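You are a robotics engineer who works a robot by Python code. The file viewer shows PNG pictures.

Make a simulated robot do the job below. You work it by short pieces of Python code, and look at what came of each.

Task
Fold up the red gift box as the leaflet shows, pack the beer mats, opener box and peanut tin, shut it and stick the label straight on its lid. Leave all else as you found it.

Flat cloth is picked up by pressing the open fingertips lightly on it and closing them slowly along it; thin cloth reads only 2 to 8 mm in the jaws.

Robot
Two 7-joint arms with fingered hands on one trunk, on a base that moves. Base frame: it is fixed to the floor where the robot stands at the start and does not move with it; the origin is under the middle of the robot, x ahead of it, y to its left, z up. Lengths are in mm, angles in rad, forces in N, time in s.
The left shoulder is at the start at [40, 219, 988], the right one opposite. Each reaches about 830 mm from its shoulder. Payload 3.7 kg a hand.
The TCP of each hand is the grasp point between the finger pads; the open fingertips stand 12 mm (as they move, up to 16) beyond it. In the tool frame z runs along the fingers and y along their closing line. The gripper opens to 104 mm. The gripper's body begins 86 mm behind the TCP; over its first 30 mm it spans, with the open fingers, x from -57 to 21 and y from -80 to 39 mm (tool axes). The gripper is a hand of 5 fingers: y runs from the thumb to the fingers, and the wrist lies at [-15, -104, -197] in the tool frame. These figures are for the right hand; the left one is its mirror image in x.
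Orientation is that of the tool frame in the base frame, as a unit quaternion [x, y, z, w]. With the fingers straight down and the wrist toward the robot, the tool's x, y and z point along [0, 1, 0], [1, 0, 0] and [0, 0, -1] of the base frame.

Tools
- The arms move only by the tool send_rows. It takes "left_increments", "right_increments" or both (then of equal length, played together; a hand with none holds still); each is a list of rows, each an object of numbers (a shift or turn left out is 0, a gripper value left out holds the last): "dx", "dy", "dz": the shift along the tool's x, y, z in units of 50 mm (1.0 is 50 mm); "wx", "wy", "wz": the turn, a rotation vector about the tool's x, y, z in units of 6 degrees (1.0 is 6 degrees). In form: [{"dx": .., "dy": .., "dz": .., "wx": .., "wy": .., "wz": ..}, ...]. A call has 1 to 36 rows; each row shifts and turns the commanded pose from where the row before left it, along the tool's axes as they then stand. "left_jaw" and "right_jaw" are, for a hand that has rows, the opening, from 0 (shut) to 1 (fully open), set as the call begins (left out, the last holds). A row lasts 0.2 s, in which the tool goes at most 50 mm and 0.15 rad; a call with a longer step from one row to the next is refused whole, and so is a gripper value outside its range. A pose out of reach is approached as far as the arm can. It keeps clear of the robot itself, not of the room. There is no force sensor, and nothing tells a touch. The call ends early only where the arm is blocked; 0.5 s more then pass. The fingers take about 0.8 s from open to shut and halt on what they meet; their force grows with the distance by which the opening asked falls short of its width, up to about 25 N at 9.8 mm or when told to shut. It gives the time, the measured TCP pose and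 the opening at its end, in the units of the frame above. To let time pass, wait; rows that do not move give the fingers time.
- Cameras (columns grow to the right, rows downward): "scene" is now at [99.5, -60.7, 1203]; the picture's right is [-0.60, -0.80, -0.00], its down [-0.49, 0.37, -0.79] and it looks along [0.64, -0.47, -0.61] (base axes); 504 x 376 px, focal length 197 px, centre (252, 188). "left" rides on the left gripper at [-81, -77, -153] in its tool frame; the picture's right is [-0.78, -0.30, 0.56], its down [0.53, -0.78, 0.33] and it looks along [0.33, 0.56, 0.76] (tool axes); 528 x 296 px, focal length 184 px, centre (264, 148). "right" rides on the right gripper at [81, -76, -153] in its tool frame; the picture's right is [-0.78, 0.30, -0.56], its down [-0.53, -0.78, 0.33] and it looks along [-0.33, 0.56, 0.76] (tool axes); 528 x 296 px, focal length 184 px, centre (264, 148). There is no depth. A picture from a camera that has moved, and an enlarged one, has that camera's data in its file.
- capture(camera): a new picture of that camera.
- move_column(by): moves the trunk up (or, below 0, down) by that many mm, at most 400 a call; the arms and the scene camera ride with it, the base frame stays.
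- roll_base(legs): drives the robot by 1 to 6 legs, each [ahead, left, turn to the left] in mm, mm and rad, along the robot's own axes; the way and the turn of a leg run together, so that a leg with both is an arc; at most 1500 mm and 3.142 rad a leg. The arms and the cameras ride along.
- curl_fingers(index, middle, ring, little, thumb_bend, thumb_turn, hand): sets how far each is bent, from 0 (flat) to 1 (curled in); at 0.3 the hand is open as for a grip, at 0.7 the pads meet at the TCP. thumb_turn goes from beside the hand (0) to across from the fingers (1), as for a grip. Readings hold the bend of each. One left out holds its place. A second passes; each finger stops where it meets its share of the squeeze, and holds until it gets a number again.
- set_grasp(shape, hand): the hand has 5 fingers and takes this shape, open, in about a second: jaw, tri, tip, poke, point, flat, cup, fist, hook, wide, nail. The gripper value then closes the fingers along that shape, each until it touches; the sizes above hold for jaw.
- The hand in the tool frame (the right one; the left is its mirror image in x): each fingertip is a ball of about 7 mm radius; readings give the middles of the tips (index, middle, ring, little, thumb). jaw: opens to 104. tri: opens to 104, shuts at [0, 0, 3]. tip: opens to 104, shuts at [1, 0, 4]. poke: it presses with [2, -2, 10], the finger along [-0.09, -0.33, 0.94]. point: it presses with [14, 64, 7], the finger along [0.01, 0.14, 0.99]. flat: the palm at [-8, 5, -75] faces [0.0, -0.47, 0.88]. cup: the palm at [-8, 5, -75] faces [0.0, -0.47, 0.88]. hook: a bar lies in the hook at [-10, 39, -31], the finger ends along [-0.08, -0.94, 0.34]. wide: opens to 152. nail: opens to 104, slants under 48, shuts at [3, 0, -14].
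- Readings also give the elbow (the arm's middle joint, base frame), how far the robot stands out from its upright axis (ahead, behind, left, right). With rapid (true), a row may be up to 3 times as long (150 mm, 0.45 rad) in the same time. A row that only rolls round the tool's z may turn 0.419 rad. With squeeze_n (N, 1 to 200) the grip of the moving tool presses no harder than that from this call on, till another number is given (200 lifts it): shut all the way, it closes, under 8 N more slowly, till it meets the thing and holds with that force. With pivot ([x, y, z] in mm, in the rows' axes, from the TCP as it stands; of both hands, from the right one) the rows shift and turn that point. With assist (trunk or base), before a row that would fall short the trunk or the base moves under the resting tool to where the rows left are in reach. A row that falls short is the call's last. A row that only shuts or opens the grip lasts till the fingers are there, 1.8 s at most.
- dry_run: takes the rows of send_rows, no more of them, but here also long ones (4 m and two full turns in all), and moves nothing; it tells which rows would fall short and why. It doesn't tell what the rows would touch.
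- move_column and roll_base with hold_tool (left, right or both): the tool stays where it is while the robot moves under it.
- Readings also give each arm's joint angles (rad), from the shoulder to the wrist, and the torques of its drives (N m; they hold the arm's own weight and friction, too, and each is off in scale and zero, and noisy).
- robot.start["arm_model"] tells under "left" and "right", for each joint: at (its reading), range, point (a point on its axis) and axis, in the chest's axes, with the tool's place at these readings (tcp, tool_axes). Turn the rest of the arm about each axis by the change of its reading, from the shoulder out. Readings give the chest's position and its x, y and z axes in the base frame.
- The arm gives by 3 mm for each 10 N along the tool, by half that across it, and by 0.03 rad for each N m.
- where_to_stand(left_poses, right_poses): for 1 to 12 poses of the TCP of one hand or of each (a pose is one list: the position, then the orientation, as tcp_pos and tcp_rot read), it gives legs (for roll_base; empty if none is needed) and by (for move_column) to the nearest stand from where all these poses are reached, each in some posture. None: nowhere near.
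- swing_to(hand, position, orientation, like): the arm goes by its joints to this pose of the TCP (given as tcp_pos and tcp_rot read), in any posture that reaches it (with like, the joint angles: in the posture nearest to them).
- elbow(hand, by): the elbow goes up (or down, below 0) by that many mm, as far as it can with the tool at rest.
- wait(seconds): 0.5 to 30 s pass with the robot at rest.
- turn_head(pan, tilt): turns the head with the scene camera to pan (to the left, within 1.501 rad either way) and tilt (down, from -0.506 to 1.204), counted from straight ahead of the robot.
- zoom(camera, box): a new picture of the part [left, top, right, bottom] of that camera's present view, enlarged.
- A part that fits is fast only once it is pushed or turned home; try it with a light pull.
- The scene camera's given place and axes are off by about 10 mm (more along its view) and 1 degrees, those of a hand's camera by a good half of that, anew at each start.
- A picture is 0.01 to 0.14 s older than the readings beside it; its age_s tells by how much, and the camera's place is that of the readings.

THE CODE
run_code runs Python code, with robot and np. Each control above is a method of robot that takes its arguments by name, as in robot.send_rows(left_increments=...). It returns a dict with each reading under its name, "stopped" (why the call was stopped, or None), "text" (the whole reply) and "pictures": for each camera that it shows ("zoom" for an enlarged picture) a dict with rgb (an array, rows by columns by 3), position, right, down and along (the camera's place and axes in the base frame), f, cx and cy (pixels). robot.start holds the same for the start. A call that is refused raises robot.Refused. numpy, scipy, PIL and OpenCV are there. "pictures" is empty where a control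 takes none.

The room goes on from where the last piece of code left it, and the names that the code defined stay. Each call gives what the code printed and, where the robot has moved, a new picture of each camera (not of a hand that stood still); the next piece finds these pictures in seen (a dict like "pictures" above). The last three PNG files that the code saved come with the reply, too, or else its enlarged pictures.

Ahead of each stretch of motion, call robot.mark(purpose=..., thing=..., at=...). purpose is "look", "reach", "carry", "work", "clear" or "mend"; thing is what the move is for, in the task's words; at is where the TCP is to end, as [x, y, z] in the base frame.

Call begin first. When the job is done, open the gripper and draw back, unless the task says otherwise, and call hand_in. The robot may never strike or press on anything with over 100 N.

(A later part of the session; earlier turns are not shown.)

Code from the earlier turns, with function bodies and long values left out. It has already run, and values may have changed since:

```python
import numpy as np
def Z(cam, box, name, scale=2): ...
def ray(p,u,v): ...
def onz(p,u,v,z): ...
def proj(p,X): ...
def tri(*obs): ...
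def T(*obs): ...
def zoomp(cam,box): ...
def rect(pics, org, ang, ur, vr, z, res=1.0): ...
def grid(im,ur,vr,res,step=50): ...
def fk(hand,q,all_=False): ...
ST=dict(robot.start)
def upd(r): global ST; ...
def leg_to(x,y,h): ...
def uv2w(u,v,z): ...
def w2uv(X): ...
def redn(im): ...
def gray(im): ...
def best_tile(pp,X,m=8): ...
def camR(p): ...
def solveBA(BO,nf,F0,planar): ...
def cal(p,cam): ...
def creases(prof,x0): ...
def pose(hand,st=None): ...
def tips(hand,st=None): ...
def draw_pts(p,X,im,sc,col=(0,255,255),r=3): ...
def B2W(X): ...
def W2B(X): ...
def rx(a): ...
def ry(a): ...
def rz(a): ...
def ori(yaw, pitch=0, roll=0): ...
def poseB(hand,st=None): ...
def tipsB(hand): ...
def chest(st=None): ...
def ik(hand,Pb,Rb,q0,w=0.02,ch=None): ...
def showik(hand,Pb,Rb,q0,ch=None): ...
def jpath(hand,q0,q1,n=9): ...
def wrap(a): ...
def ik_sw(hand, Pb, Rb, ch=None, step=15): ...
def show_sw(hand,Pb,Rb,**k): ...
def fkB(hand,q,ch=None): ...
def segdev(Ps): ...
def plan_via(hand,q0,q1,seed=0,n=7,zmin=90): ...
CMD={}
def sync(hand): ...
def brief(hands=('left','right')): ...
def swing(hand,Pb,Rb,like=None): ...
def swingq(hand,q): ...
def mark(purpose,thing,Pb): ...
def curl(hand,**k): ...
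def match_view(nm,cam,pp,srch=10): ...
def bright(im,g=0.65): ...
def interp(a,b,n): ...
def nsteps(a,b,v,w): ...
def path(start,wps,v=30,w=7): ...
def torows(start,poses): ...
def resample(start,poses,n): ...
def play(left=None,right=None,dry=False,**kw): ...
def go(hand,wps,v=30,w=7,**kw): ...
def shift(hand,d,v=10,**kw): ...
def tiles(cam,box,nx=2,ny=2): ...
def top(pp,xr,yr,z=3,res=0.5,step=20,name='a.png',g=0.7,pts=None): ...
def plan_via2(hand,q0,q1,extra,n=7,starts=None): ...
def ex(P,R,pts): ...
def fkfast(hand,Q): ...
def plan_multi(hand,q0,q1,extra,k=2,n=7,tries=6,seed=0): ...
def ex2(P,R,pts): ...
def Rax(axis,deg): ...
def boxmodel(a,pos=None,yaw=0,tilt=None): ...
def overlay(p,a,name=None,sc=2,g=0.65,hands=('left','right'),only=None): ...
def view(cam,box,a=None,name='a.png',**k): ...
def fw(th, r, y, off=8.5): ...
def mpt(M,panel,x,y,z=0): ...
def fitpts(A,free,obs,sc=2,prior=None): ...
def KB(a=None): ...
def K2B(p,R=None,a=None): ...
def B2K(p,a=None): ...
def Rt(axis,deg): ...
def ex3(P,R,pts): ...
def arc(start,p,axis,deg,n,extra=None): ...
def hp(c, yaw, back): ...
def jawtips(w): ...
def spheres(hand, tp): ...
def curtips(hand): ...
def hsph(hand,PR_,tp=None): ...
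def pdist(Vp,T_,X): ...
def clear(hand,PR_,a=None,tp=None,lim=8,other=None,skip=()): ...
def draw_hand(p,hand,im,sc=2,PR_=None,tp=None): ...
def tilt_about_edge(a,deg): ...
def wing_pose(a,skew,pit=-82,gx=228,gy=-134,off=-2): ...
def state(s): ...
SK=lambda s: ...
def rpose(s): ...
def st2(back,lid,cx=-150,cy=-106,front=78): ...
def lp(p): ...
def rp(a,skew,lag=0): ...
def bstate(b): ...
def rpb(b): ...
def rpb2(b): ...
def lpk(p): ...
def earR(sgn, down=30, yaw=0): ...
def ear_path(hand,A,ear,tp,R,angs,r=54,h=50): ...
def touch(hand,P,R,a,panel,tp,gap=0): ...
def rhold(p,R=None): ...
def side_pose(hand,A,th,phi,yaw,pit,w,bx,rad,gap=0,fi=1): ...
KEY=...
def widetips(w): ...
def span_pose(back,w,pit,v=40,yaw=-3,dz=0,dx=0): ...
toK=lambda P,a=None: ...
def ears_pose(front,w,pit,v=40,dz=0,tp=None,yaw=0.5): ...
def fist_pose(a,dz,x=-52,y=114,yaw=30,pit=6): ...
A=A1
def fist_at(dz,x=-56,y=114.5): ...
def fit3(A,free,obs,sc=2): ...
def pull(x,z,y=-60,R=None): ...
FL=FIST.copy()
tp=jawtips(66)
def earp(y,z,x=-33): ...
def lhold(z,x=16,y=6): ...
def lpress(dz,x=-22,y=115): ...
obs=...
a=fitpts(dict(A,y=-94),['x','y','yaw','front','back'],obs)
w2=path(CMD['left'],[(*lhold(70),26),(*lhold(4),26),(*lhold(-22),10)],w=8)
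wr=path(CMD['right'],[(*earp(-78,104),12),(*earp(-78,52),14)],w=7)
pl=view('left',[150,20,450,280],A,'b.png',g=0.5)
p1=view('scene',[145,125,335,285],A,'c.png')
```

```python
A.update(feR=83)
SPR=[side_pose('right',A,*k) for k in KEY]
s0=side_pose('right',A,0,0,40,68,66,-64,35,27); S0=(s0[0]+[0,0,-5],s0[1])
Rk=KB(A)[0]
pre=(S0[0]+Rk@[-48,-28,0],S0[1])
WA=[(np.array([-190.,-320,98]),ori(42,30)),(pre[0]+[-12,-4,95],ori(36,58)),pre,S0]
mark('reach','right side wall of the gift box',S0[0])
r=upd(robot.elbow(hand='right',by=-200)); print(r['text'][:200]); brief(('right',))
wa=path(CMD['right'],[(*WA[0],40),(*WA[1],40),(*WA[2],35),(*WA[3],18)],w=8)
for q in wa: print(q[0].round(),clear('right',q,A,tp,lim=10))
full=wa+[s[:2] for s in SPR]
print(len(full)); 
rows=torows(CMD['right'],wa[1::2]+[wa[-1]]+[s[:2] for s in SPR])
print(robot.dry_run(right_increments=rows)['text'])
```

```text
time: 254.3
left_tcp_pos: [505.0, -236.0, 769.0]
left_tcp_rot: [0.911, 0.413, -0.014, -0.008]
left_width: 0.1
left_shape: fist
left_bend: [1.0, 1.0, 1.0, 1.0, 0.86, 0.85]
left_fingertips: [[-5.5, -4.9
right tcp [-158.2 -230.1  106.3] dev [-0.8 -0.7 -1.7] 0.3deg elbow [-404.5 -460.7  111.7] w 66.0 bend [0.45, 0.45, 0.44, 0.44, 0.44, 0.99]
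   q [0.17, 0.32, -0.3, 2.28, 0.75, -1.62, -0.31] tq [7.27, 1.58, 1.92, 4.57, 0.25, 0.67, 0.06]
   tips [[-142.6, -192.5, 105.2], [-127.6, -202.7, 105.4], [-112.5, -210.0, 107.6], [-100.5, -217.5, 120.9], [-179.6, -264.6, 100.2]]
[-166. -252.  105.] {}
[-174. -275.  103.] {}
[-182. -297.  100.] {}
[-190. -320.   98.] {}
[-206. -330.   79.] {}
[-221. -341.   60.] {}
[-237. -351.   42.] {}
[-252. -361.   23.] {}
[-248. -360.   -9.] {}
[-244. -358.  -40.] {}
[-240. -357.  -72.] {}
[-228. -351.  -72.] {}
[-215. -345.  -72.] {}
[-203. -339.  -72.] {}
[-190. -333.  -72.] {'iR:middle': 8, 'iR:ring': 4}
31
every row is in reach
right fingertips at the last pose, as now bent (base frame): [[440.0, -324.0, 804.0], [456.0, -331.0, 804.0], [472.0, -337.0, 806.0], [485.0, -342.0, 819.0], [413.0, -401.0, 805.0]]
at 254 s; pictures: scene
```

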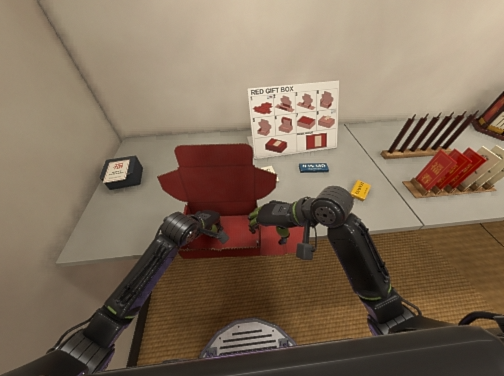

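```python
r=play(right=wa)
brief(('right',))
pr=view('right',[150,40,450,260],A,'a.png',g=0.5)
p1=view('scene',[205,185,345,305],A,'c.png')
```

```text
right tcp [-192.  -334.2  -73.5] dev [-1.6 -1.7 -1.5] 0.3deg elbow [-557.1 -389.7  104.1] w 66.0 bend [0.45, 0.45, 0.44, 0.44, 0.44, 0.99]
   q [-0.33, 0.07, 0.29, 1.18, 2.34, -1.34, -2.4] tq [0.64, 1.62, 1.02, 4.9, 0.79, -0.76, 0.01]
   tips [[-180.8, -317.8, -38.0], [-170.6, -332.8, -38.5], [-161.8, -346.9, -35.9], [-163.1, -365.4, -29.9], [-201.9, -341.7, -112.7]]
at 258 s; pictures: scene, right, a.png, c.png
```

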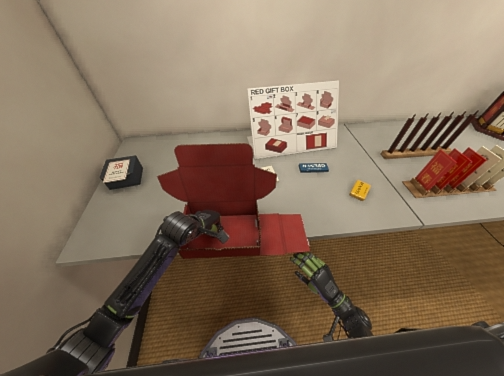

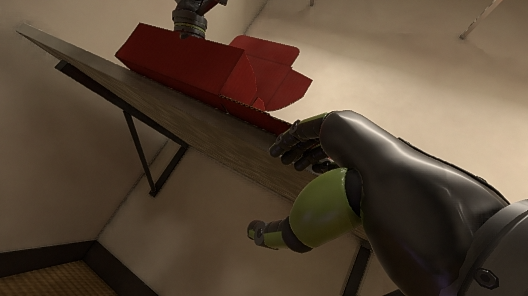

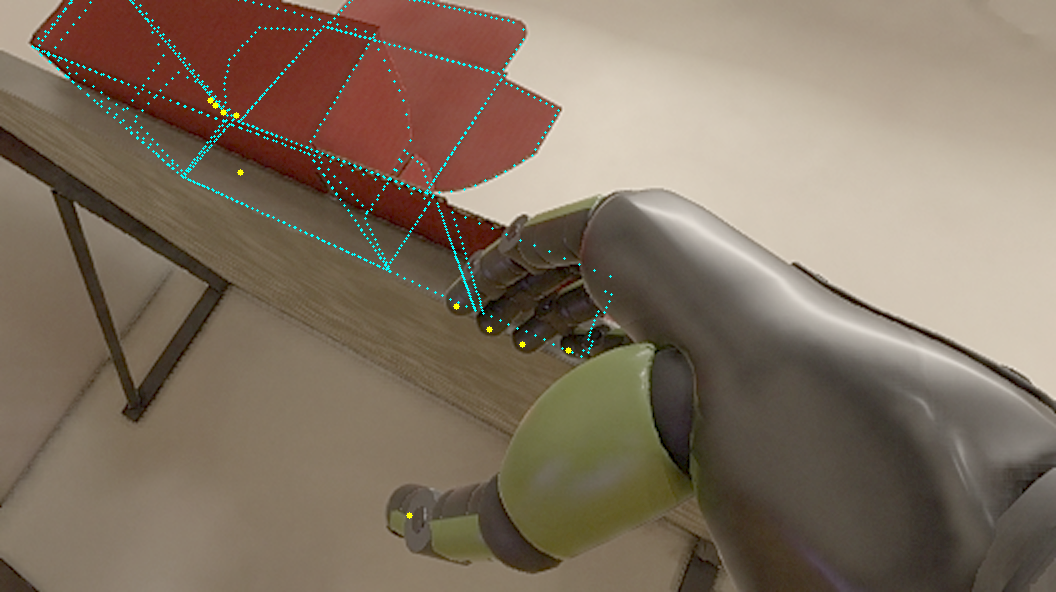

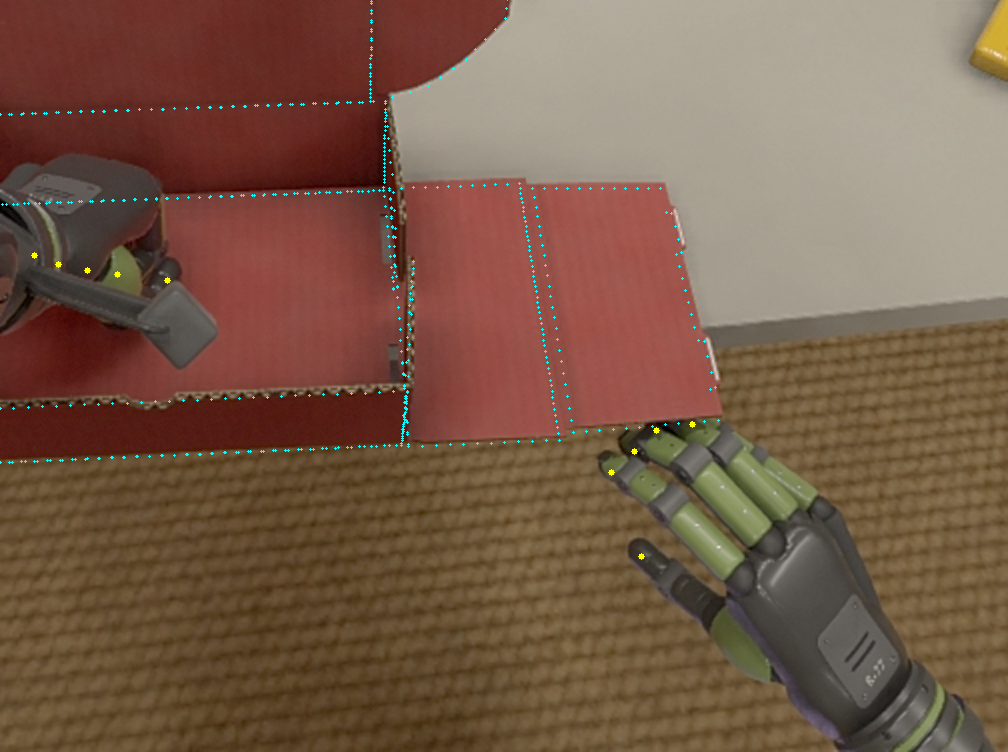

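```python
A.update(x=-84.5)
KR=[list(k) for k in KEY]
for i,dx in enumerate((9,9,7,5,3)): KR[i][5]+=dx
SPR=[side_pose('right',A,*k) for k in KR]
for s in SPR[:6]: print(s[0].round(),{k:v for k,v in clear('right',s[:2],s[2],s[3],lim=14).items() if not k.startswith('iR')})
mark('work','right side wall of the gift box',SPR[5][0])
r=go('right',[(S0[0]+[9,0,0],S0[1],10)]+[(s[0],s[1],18) for s in SPR[:6]],w=6)
brief()
a=SPR[5][2]
pr=view('right',[150,40,450,260],a,'a.png',g=0.5)
p1=view('scene',[205,165,345,285],a,'c.png')
```

```text
[-179. -333.  -54.] {}
[-180. -335.  -27.] {}
[-179. -335.    3.] {}
[-176. -330.   34.] {}
[-165. -319.   62.] {}
[-148. -302.   86.] {}
left tcp [-77.3 -67.5 -11. ] dev [ 3.  -2.4 17.3] 2.6deg elbow [-383.1  166.1  115.6] w 0.1 bend [1.0, 1.0, 1.0, 1.0, 0.86, 0.85]
   q [0.22, 0.32, -0.59, 1.89, 0.24, -1.29, 0.31] tq [-1.98, 3.75, -0.63, -3.45, -0.14, -2.14, -0.11]
   tips [[-82.1, -70.5, 46.5], [-78.2, -55.0, 46.3], [-75.6, -41.1, 50.9], [-71.1, -29.3, 54.8], [-67.5, -92.0, 10.1]]
right tcp [-150.3 -303.6   84.4] dev [-2.  -1.3 -1.2] 0.2deg elbow [-518.7 -515.4  134. ] w 66.6 bend [0.44, 0.45, 0.44, 0.44, 0.44, 0.99]
   q [-0.22, 0.5, 0.02, 1.71, 2.24, -1.13, -1.73] tq [3.75, 5.07, 2.99, 6.0, 1.23, -0.24, -0.02]
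   tips [[-147.1, -279.5, 117.0], [-130.8, -287.4, 116.7], [-115.9, -294.8, 119.4], [-107.3, -310.6, 127.0], [-157.1, -319.8, 47.2]]
at 261 s; pictures: scene, right, a.png, c.png
```

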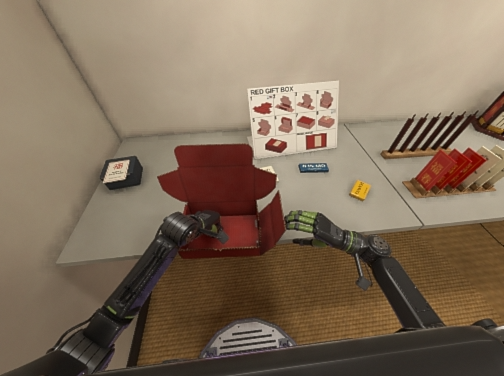

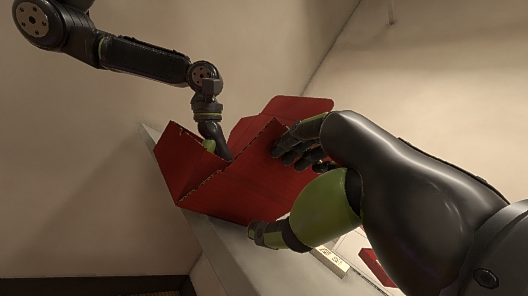

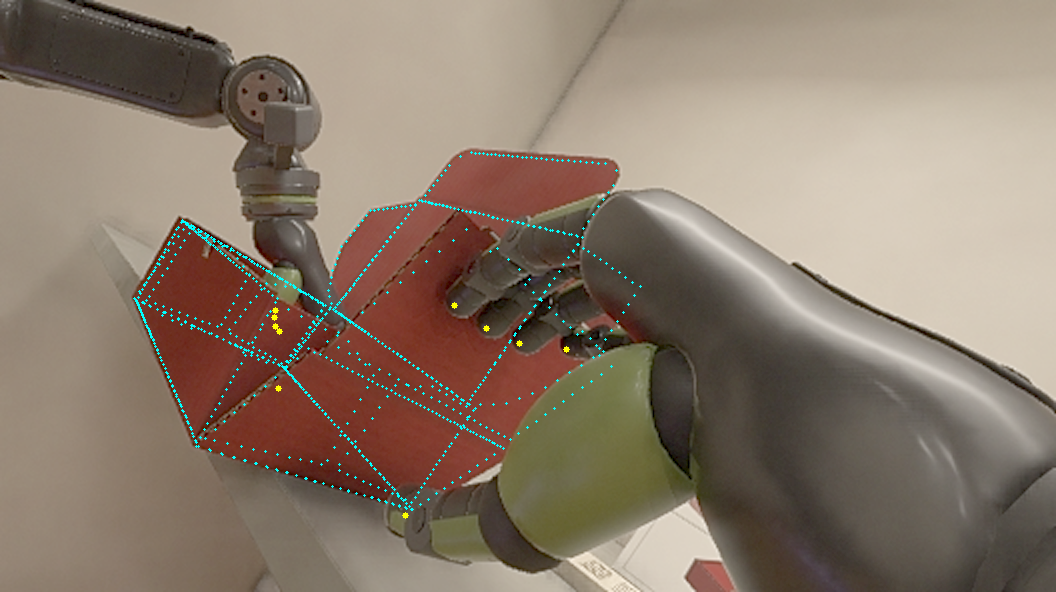

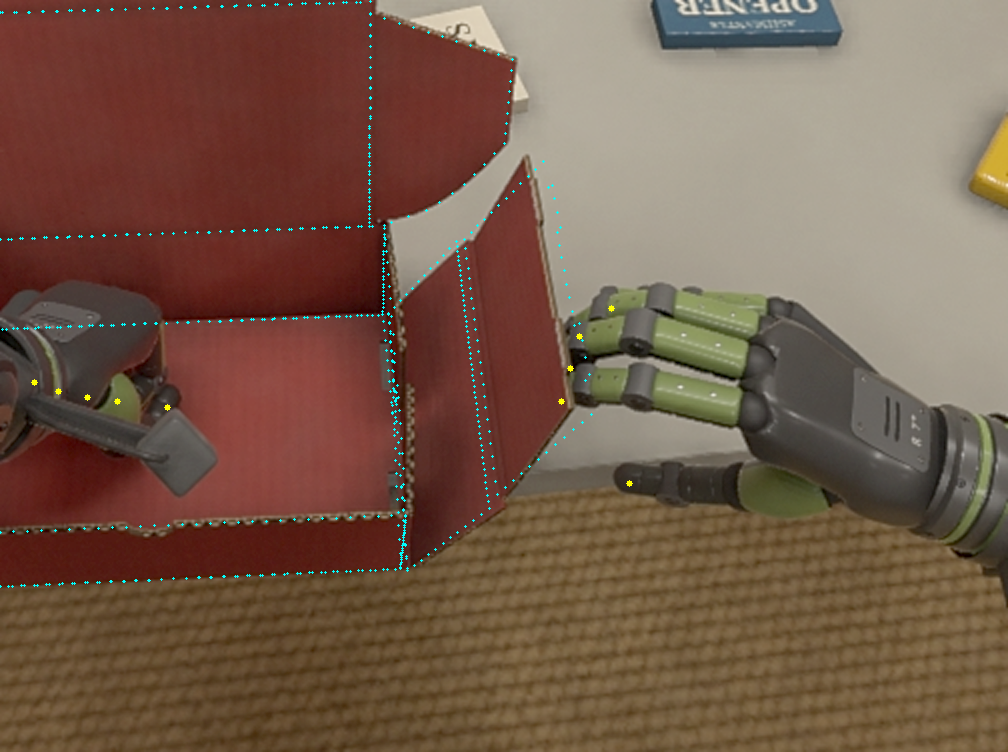

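```python
for i,bx in zip(range(6,16),(-10,2,5,8,9,9,9,9,9,9)): KR[i][5]=bx
SPR=[side_pose('right',A,*k) for k in KR]
oth=hsph('left',poseB('left'))[0]
for s in SPR[6:]: print(s[0].round(),{k:v for k,v in clear('right',s[:2],s[2],s[3],lim=12,other=oth).items() if k[:2] not in ('iR','sR','fe','be','tR')})
off=np.array([1.5,1.3,1.0])
mark('work','right side wall of the gift box',SPR[11][0])
r=go('right',[(s[0]+off,s[1],17) for s in SPR[6:12]],w=6)
brief()
a=SPR[11][2]
pr=view('right',[150,40,450,260],a,'a.png',g=0.5)
p1=view('scene',[205,165,305,275],a,'c.png')
pl=view('left',[270,0,528,150],a,'b.png',g=0.5)
```

```text
[-122. -279.  102.] {}
[-104. -249.  110.] {}
[-100. -229.  111.] {}
[ -96. -210.  105.] {}
[ -94. -198.   93.] {}
[ -93. -195.   79.] {}
[ -93. -194.   68.] {}
[ -93. -194.   60.] {}
[ -94. -200.   42.] {}
[ -95. -212.   29.] {}
left tcp [-77.4 -67.3 -11.2] dev [ 3.  -2.2 17.1] 2.7deg elbow [-383.1  166.1  115.6] w 0.1 bend [1.0, 1.0, 1.0, 1.0, 0.86, 0.85]
   q [0.22, 0.32, -0.59, 1.89, 0.24, -1.29, 0.31] tq [-1.89, 3.69, -0.31, -3.34, -0.07, -2.34, -0.14]
   tips [[-82.2, -70.2, 46.3], [-78.2, -54.6, 46.1], [-75.6, -40.7, 50.7], [-71.2, -28.9, 54.4], [-67.5, -91.8, 10.0]]
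right tcp [ -91.7 -196.8   78.3] dev [ 0.2 -3.3 -1.4] 0.7deg elbow [-349.7 -521.7  164.3] w 67.5 bend [0.44, 0.44, 0.44, 0.44, 0.44, 0.99]
   q [0.41, 0.55, -0.55, 1.68, 1.69, -1.1, -1.14] tq [8.86, 3.67, 4.13, 4.39, 0.72, 0.41, -0.05]
   tips [[-95.6, -159.8, 94.8], [-77.9, -159.9, 95.3], [-60.9, -162.6, 97.4], [-47.2, -169.4, 109.5], [-94.2, -230.6, 55.1]]
at 264 s; pictures: scene, right, a.png, c.png, b.png
```

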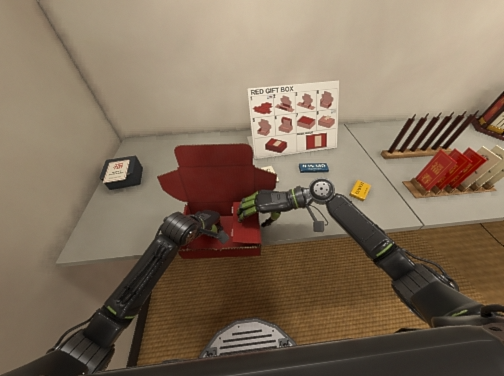

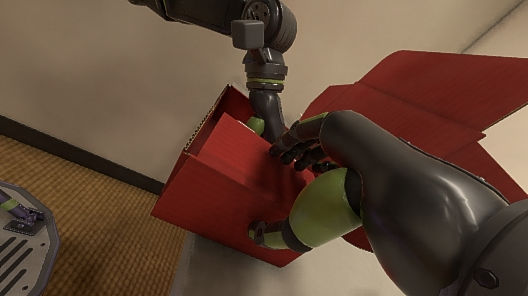

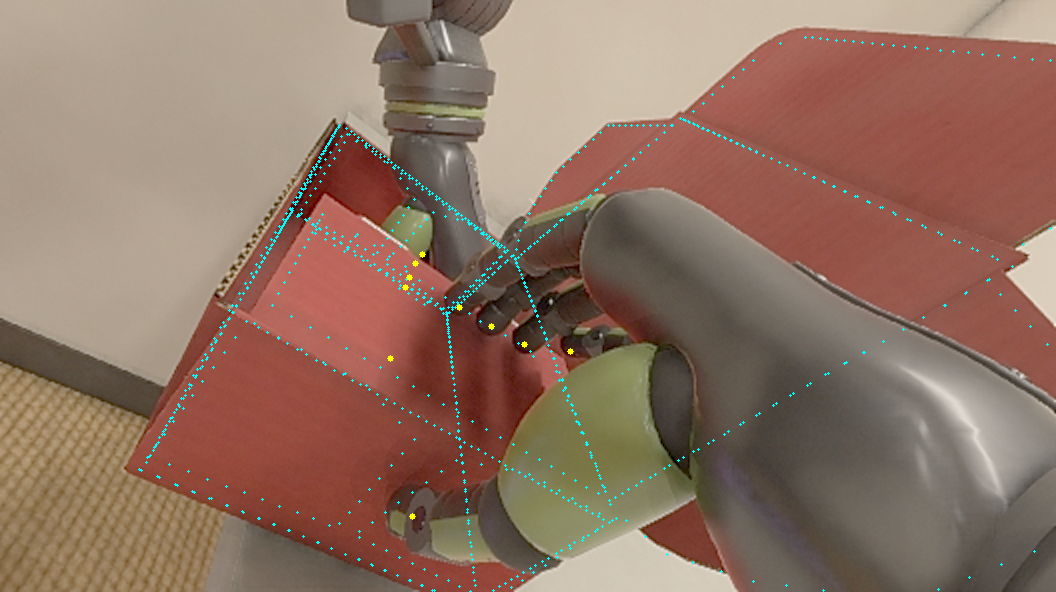

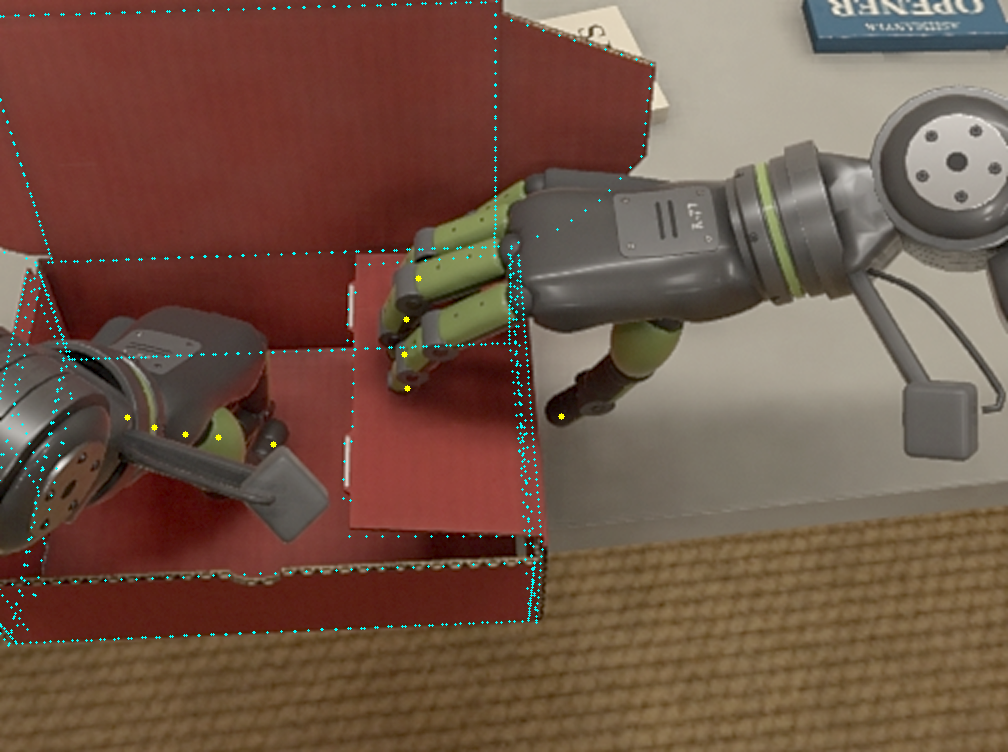

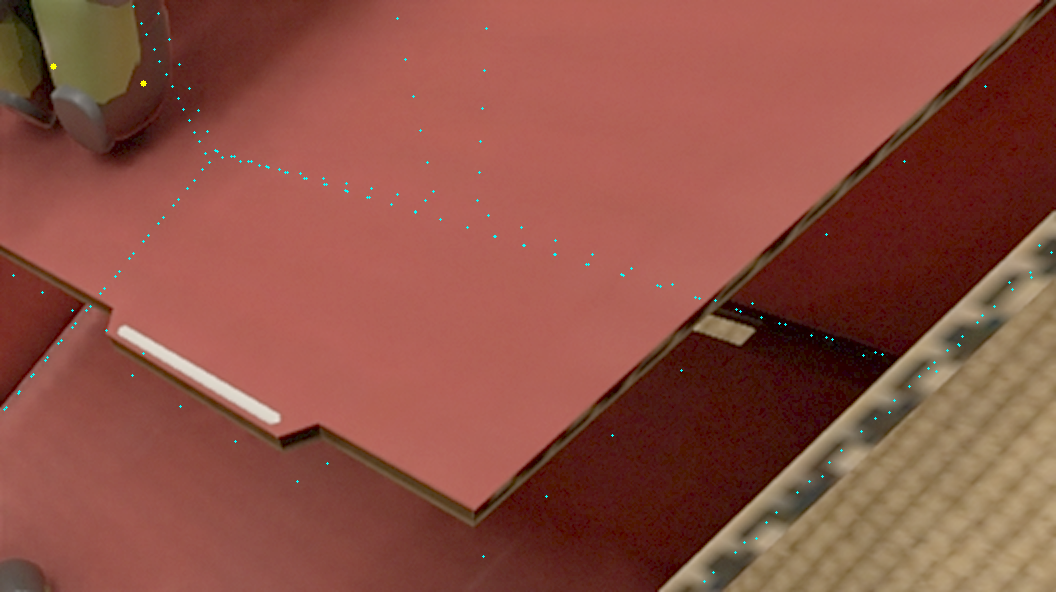

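```python
off=np.array([1.0,2.5,1.0])
K3=[(90,105,90,24,64,9,53,0),(90,120,90,17,57,9,53,0),(90,135,90,12,48,9,53,0),(90,150,90,8,38,9,54,0),(90,165,90,4,25,9,55,0),(90,180,90,0,11,9,55,0)]
SP3=[side_pose('right',A,*k) for k in K3]
mark('work','right inner side wall of the gift box',SP3[1][0])
r=go('right',[(SP3[0][0]+off,SP3[0][1])],v=8,w=4); brief(('right',))
if abs(poseB('right')[0][2]-CMD['right'][0][2])<4:
    r=go('right',[(SP3[1][0]+off,SP3[1][1])],v=6,w=4,right_jaw=0.55); brief(('right',))
a=SP3[1][2]
pr=view('right',[130,80,330,280],a,'a.png',g=0.5)
p1=view('scene',[225,185,285,265],a,'c.png')
pl=view('left',[270,0,528,150],a,'b.png',g=0.5)
```

```text
right tcp [ -92.3 -194.6   68.6] dev [ 0.1 -2.9 -0.8] 0.6deg elbow [-340.6 -522.   169. ] w 67.4 bend [0.44, 0.44, 0.44, 0.44, 0.44, 0.99]
   q [0.45, 0.55, -0.61, 1.7, 1.58, -1.11, -1.04] tq [8.87, 3.33, 4.03, 4.39, 0.69, 0.27, -0.02]
   tips [[-96.1, -156.0, 81.1], [-78.4, -156.1, 81.6], [-61.4, -158.5, 83.9], [-47.6, -164.0, 96.5], [-94.9, -230.6, 49.0]]
right tcp [ -92.5 -193.6   59.8] dev [-0.1 -1.6 -1.1] 0.4deg elbow [-324.6 -515.8  171.7] w 57.9 bend [0.47, 0.46, 0.5, 0.5, 0.49, 1.0]
   q [0.51, 0.55, -0.68, 1.71, 1.46, -1.14, -0.93] tq [9.7, 3.14, 4.39, 3.82, 0.53, 0.48, -0.07]
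   tips [[-96.0, -157.3, 67.6], [-79.4, -157.4, 67.3], [-63.1, -162.5, 69.4], [-48.2, -165.9, 82.2], [-94.2, -224.2, 47.3]]
at 266 s; pictures: scene, right, a.png, c.png, b.png
```

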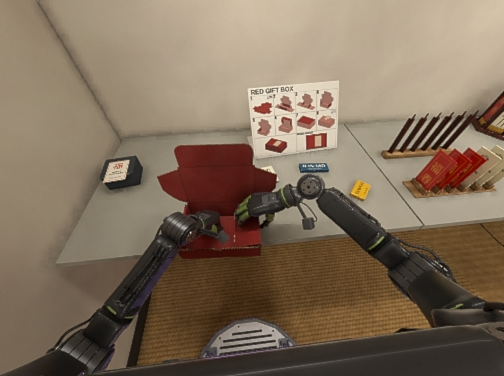

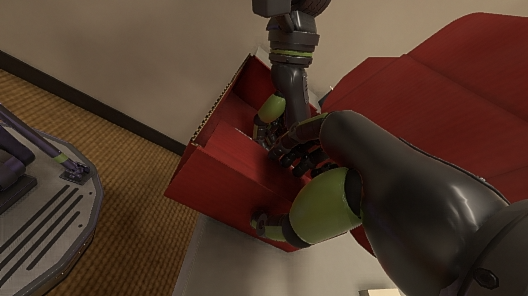

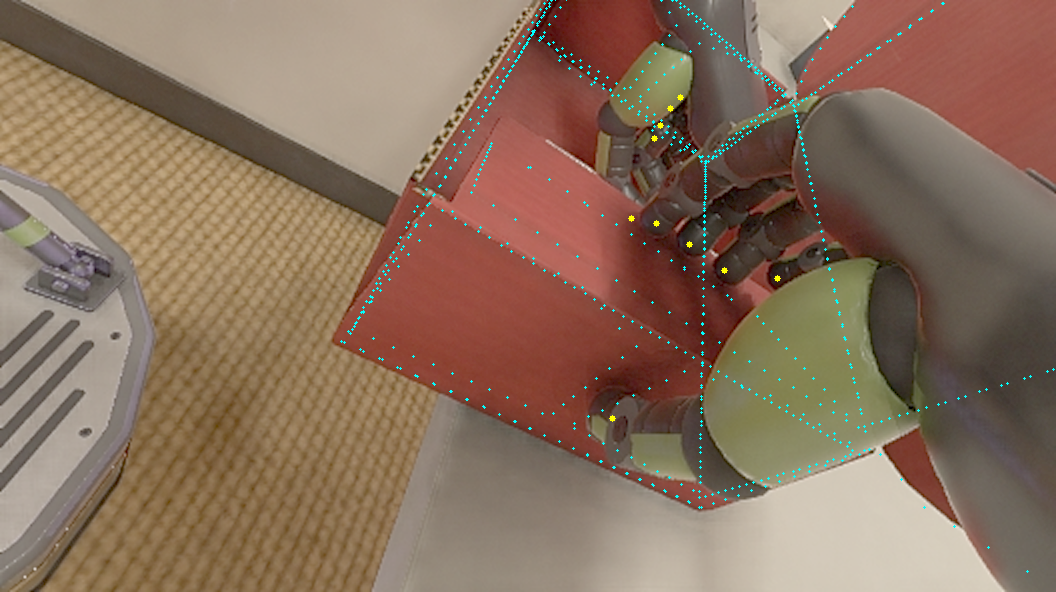

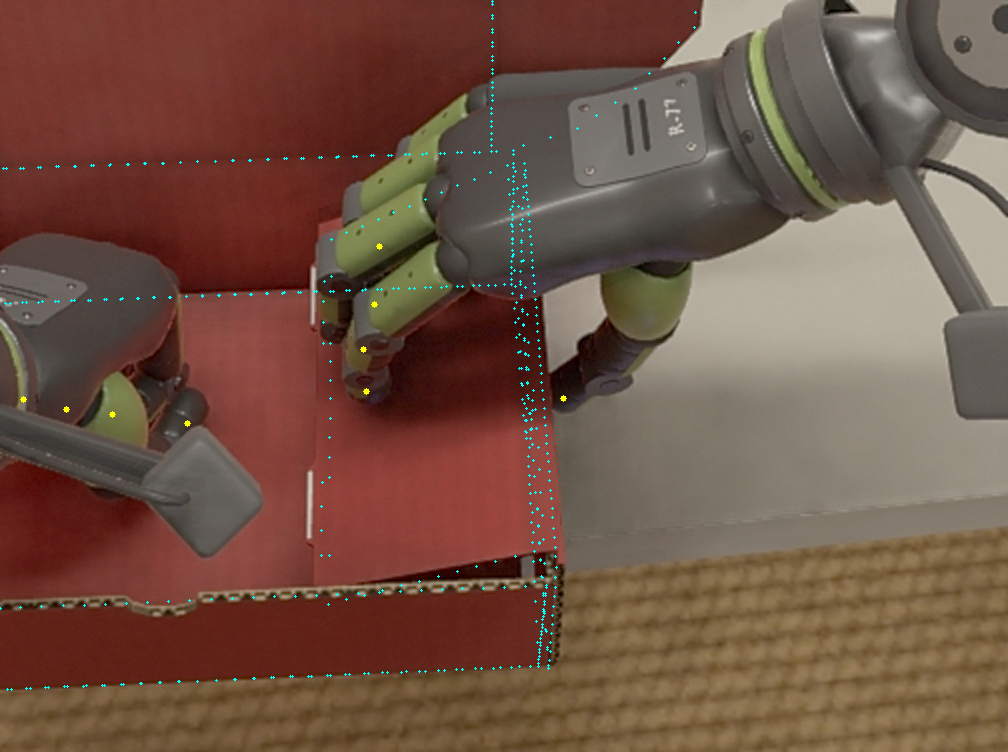

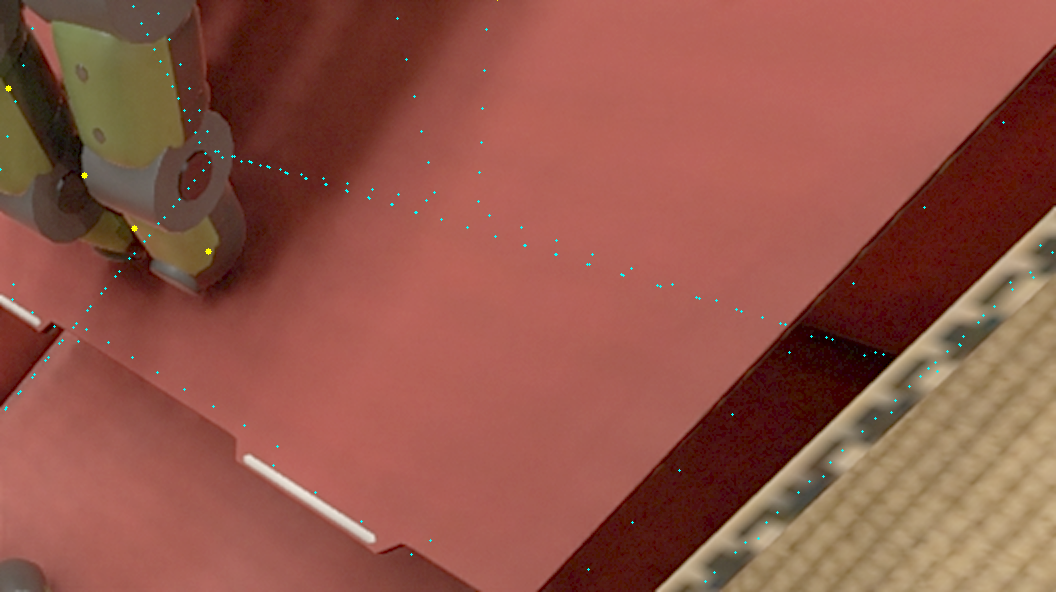

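```python
off=np.array([1.0,1.0,1.0])
mark('work','right inner side wall of the gift box',SP3[5][0])
for s,j in zip(SP3[2:5],(0.46,0.365,0.23)):
    r=go('right',[(s[0]+off,s[1])],v=6,w=4,right_jaw=j); print(poseB('right')[0]-CMD['right'][0],ST['right_width'])
r=play(right=path(CMD['right'],[(SP3[5][0]+off+[0,2.5,-2],SP3[5][1])],v=4,w=4)+[(SP3[5][0]+off+[0,2.5,-2],SP3[5][1])]*2,right_jaw=15/104)
brief(('right',)); print([toK(t).round(1).tolist() for t in tipsB('right')])
a=dict(A,sR=90,tR=75,iR=100,feR=89,beR=89)
pr=view('right',[130,80,330,280],a,'a.png',g=0.5)
p1=view('scene',[225,185,285,265],a,'c.png')
pl=view('left',[300,20,500,130],None,'b.png',g=0.5)
```

```text
[ 0.  -2.4 -0.4] 46.0
[ 0.6 -3.4 -0.3] 39.2
[ 0.8 -4.9  0.5] 31.4
right tcp [ -91.6 -208.8   35.1] dev [ 2.1 -0.7  7. ] 0.8deg elbow [-299.7 -511.3  188.2] w 24.2 bend [0.63, 0.62, 0.62, 0.63, 0.62, 1.0]
   q [0.62, 0.52, -0.82, 1.71, 1.23, -1.26, -0.74] tq [5.93, 2.89, 0.81, 0.17, -0.86, -0.13, -0.16]
   tips [[-96.2, -190.2, 32.3], [-78.3, -191.2, 32.4], [-64.1, -191.9, 35.6], [-48.1, -194.2, 47.3], [-93.1, -223.1, 33.7]]
[[-5.0, -95.3, 32.3], [12.9, -95.1, 32.4], [27.1, -94.8, 35.6], [43.2, -95.9, 47.3], [0.3, -127.9, 33.7]]
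at 270 s; pictures: scene, right, a.png, c.png, b.png
```

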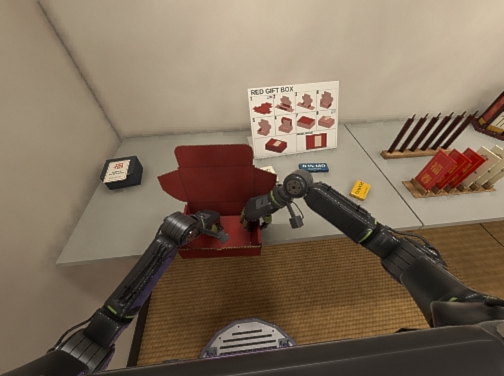

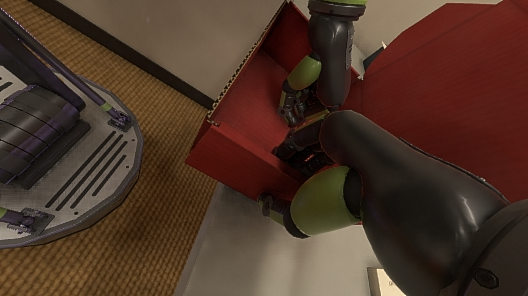

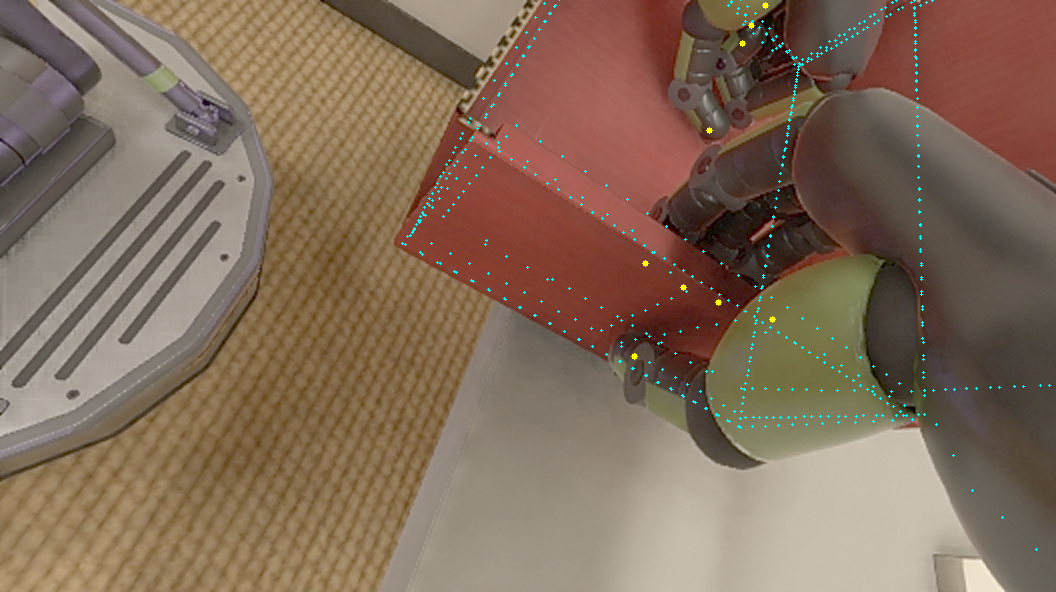

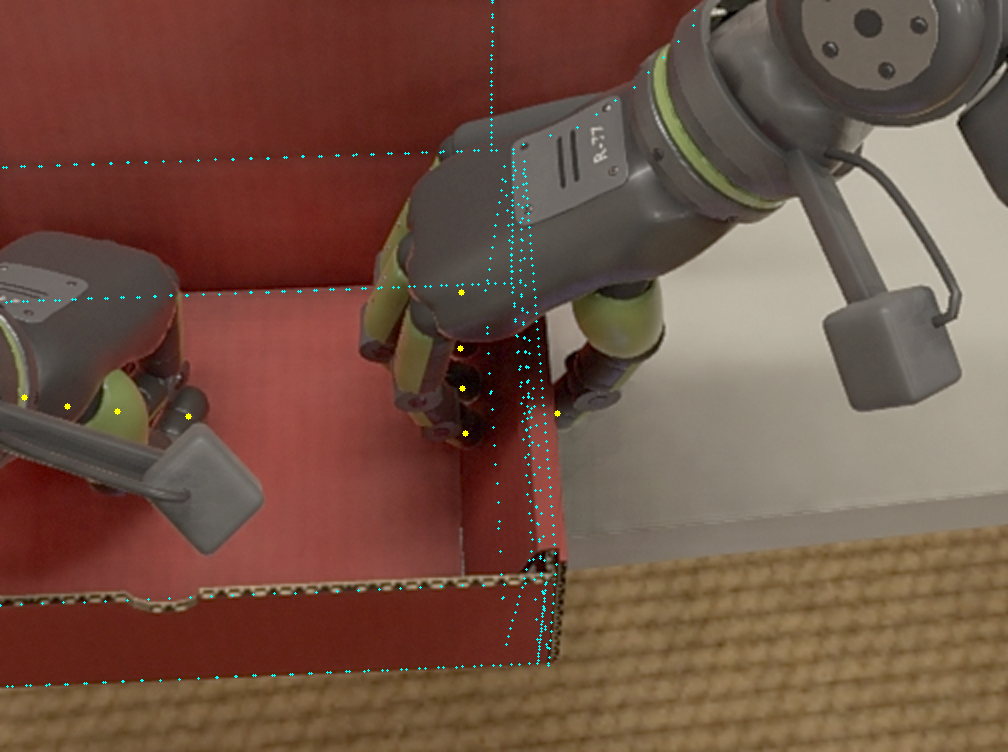

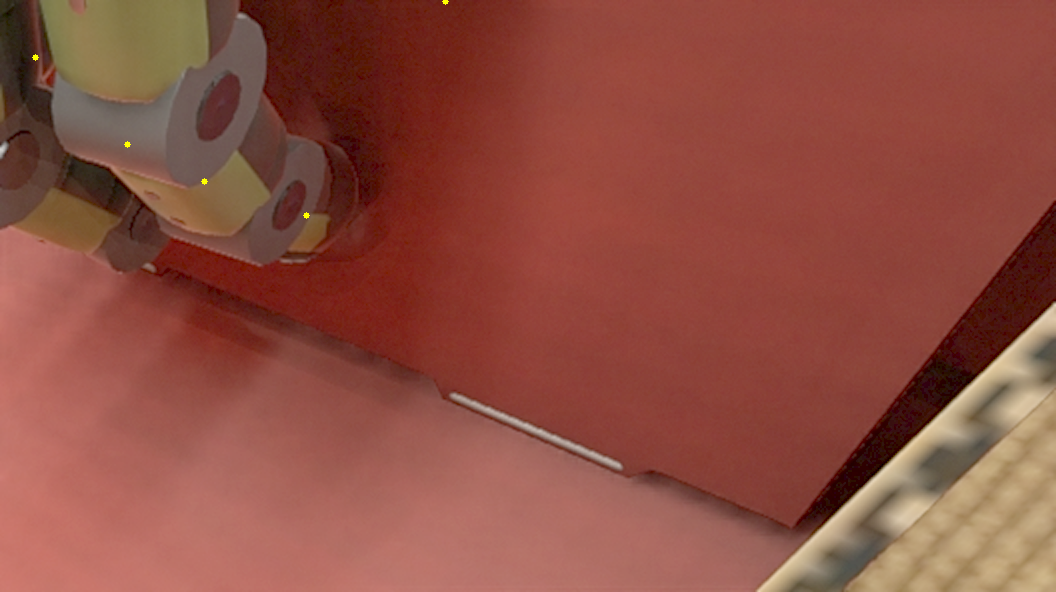

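```python
P,R=CMD['right']
r=play(right=[(P+[0,0,4],R),(P+[0,0,8],R),(P+[0,-1,9],R),(P+[0,-1,9],R),(P+[0,-1,9],R)],right_jaw=8/104)
brief(('right',)); print([toK(t).round(1).tolist() for t in tipsB('right')])
pr=view('right',[160,110,260,200],None,'a.png',g=0.5)
p1=view('scene',[240,215,275,262],None,'c.png')
pl=view('left',[300,20,500,130],None,'b.png',g=0.5)
```

```text
right tcp [ -94.2 -211.6   35.5] dev [-0.5 -2.6 -1.6] 0.5deg elbow [-300.2 -512.3  183.9] w 20.4 bend [0.64, 0.63, 0.63, 0.66, 0.64, 1.0]
   q [0.62, 0.53, -0.82, 1.72, 1.23, -1.27, -0.73] tq [10.14, 1.59, 3.86, 4.17, 0.59, 0.36, 0.08]
   tips [[-98.3, -195.8, 32.9], [-81.3, -196.6, 32.6], [-65.6, -196.0, 35.0], [-51.4, -200.0, 47.5], [-95.5, -223.4, 33.6]]
[[-6.8, -101.0, 32.9], [10.2, -100.7, 32.6], [25.8, -98.9, 35.0], [40.4, -102.0, 47.5], [-2.1, -128.3, 33.6]]
at 272 s; pictures: scene, right, a.png, c.png, b.png
```

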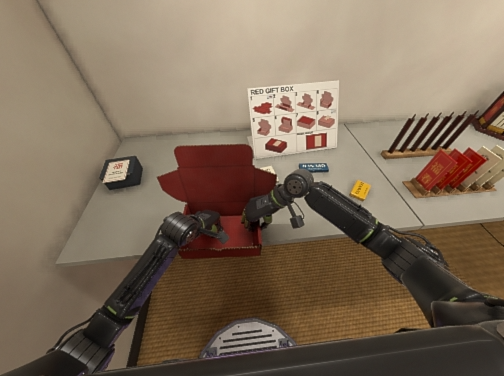

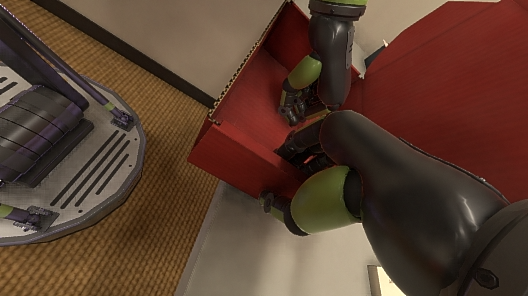

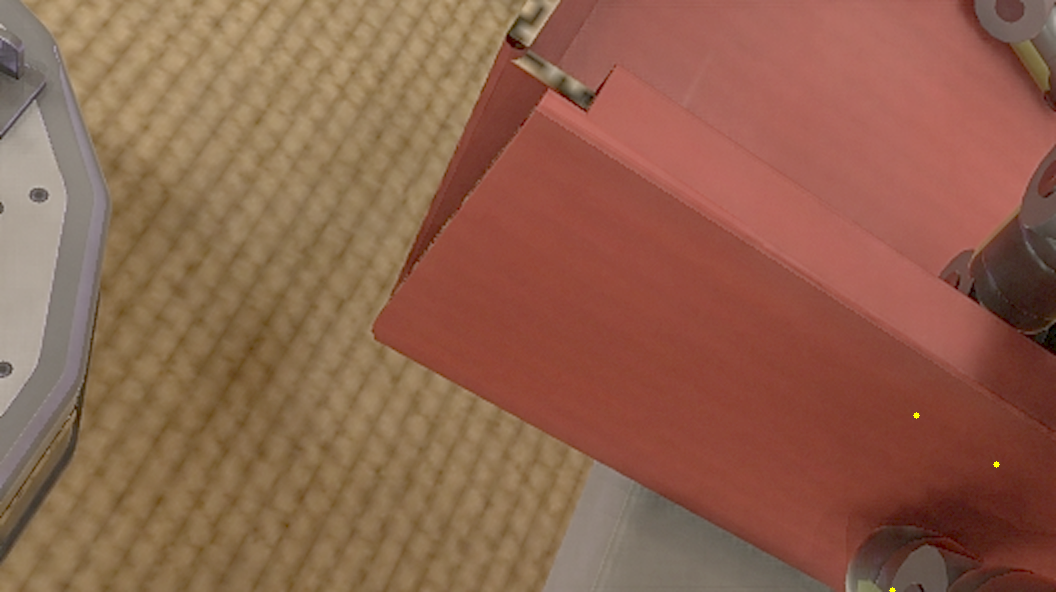

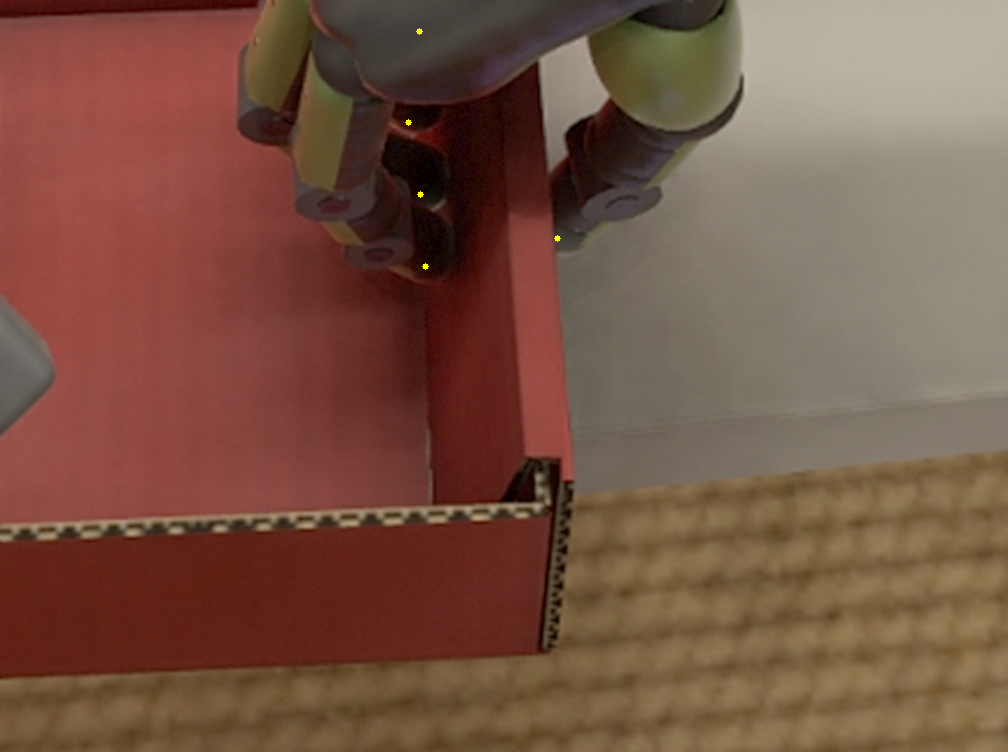

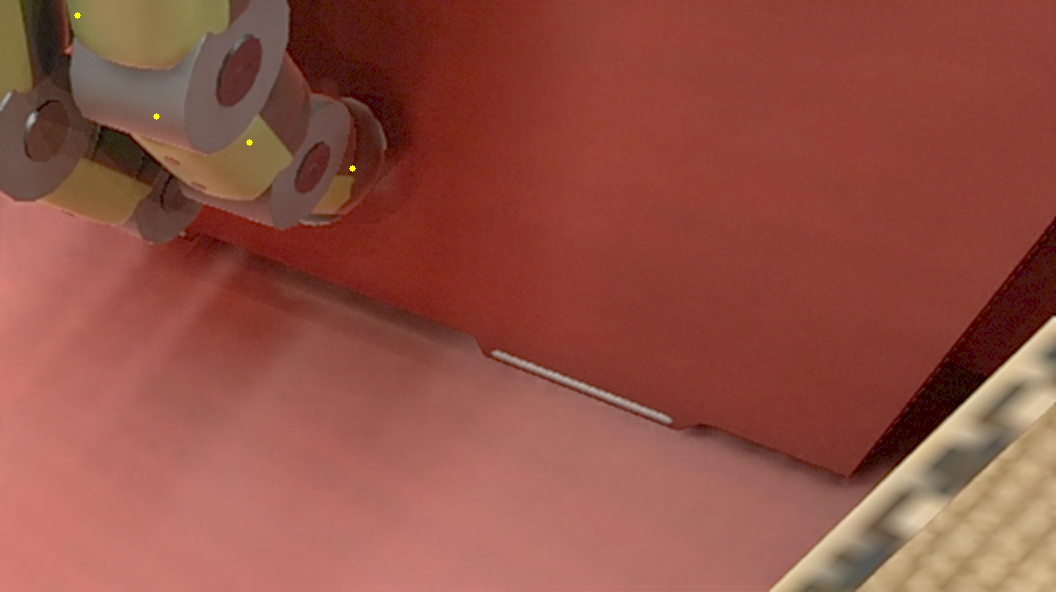

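```python
P,R=CMD['right']
r=play(right=[(P+[0,-0.5,0.5],R),(P+[0,-1,1],R),(P+[0,-1,1],R),(P+[0,-1,1],R),(P+[0,-1,1],R)],right_jaw=0)
brief(('right',)); print([toK(t).round(1).tolist() for t in tipsB('right')])
pr=view('right',[160,110,260,200],None,'a.png',g=0.5)
pl=view('left',[300,20,500,130],None,'b.png',g=0.5)
```

```text
right tcp [ -94.  -212.9   35.4] dev [-0.4 -2.8 -2.7] 0.4deg elbow [-299.5 -516.9  188.2] w 16.0 bend [0.67, 0.66, 0.66, 0.67, 0.65, 1.0]
   q [0.62, 0.53, -0.82, 1.72, 1.23, -1.28, -0.73] tq [10.82, 0.53, 4.46, 4.94, 0.96, 0.7, 0.13]
   tips [[-98.2, -200.1, 33.2], [-82.1, -199.6, 33.4], [-66.5, -200.3, 35.6], [-50.8, -203.5, 47.0], [-94.6, -223.5, 34.4]]
[[-6.4, -105.3, 33.2], [9.6, -103.7, 33.4], [25.2, -103.2, 35.6], [41.1, -105.4, 47.0], [-1.2, -128.3, 34.4]]
at 274 s; pictures: scene, right, a.png, b.png
```

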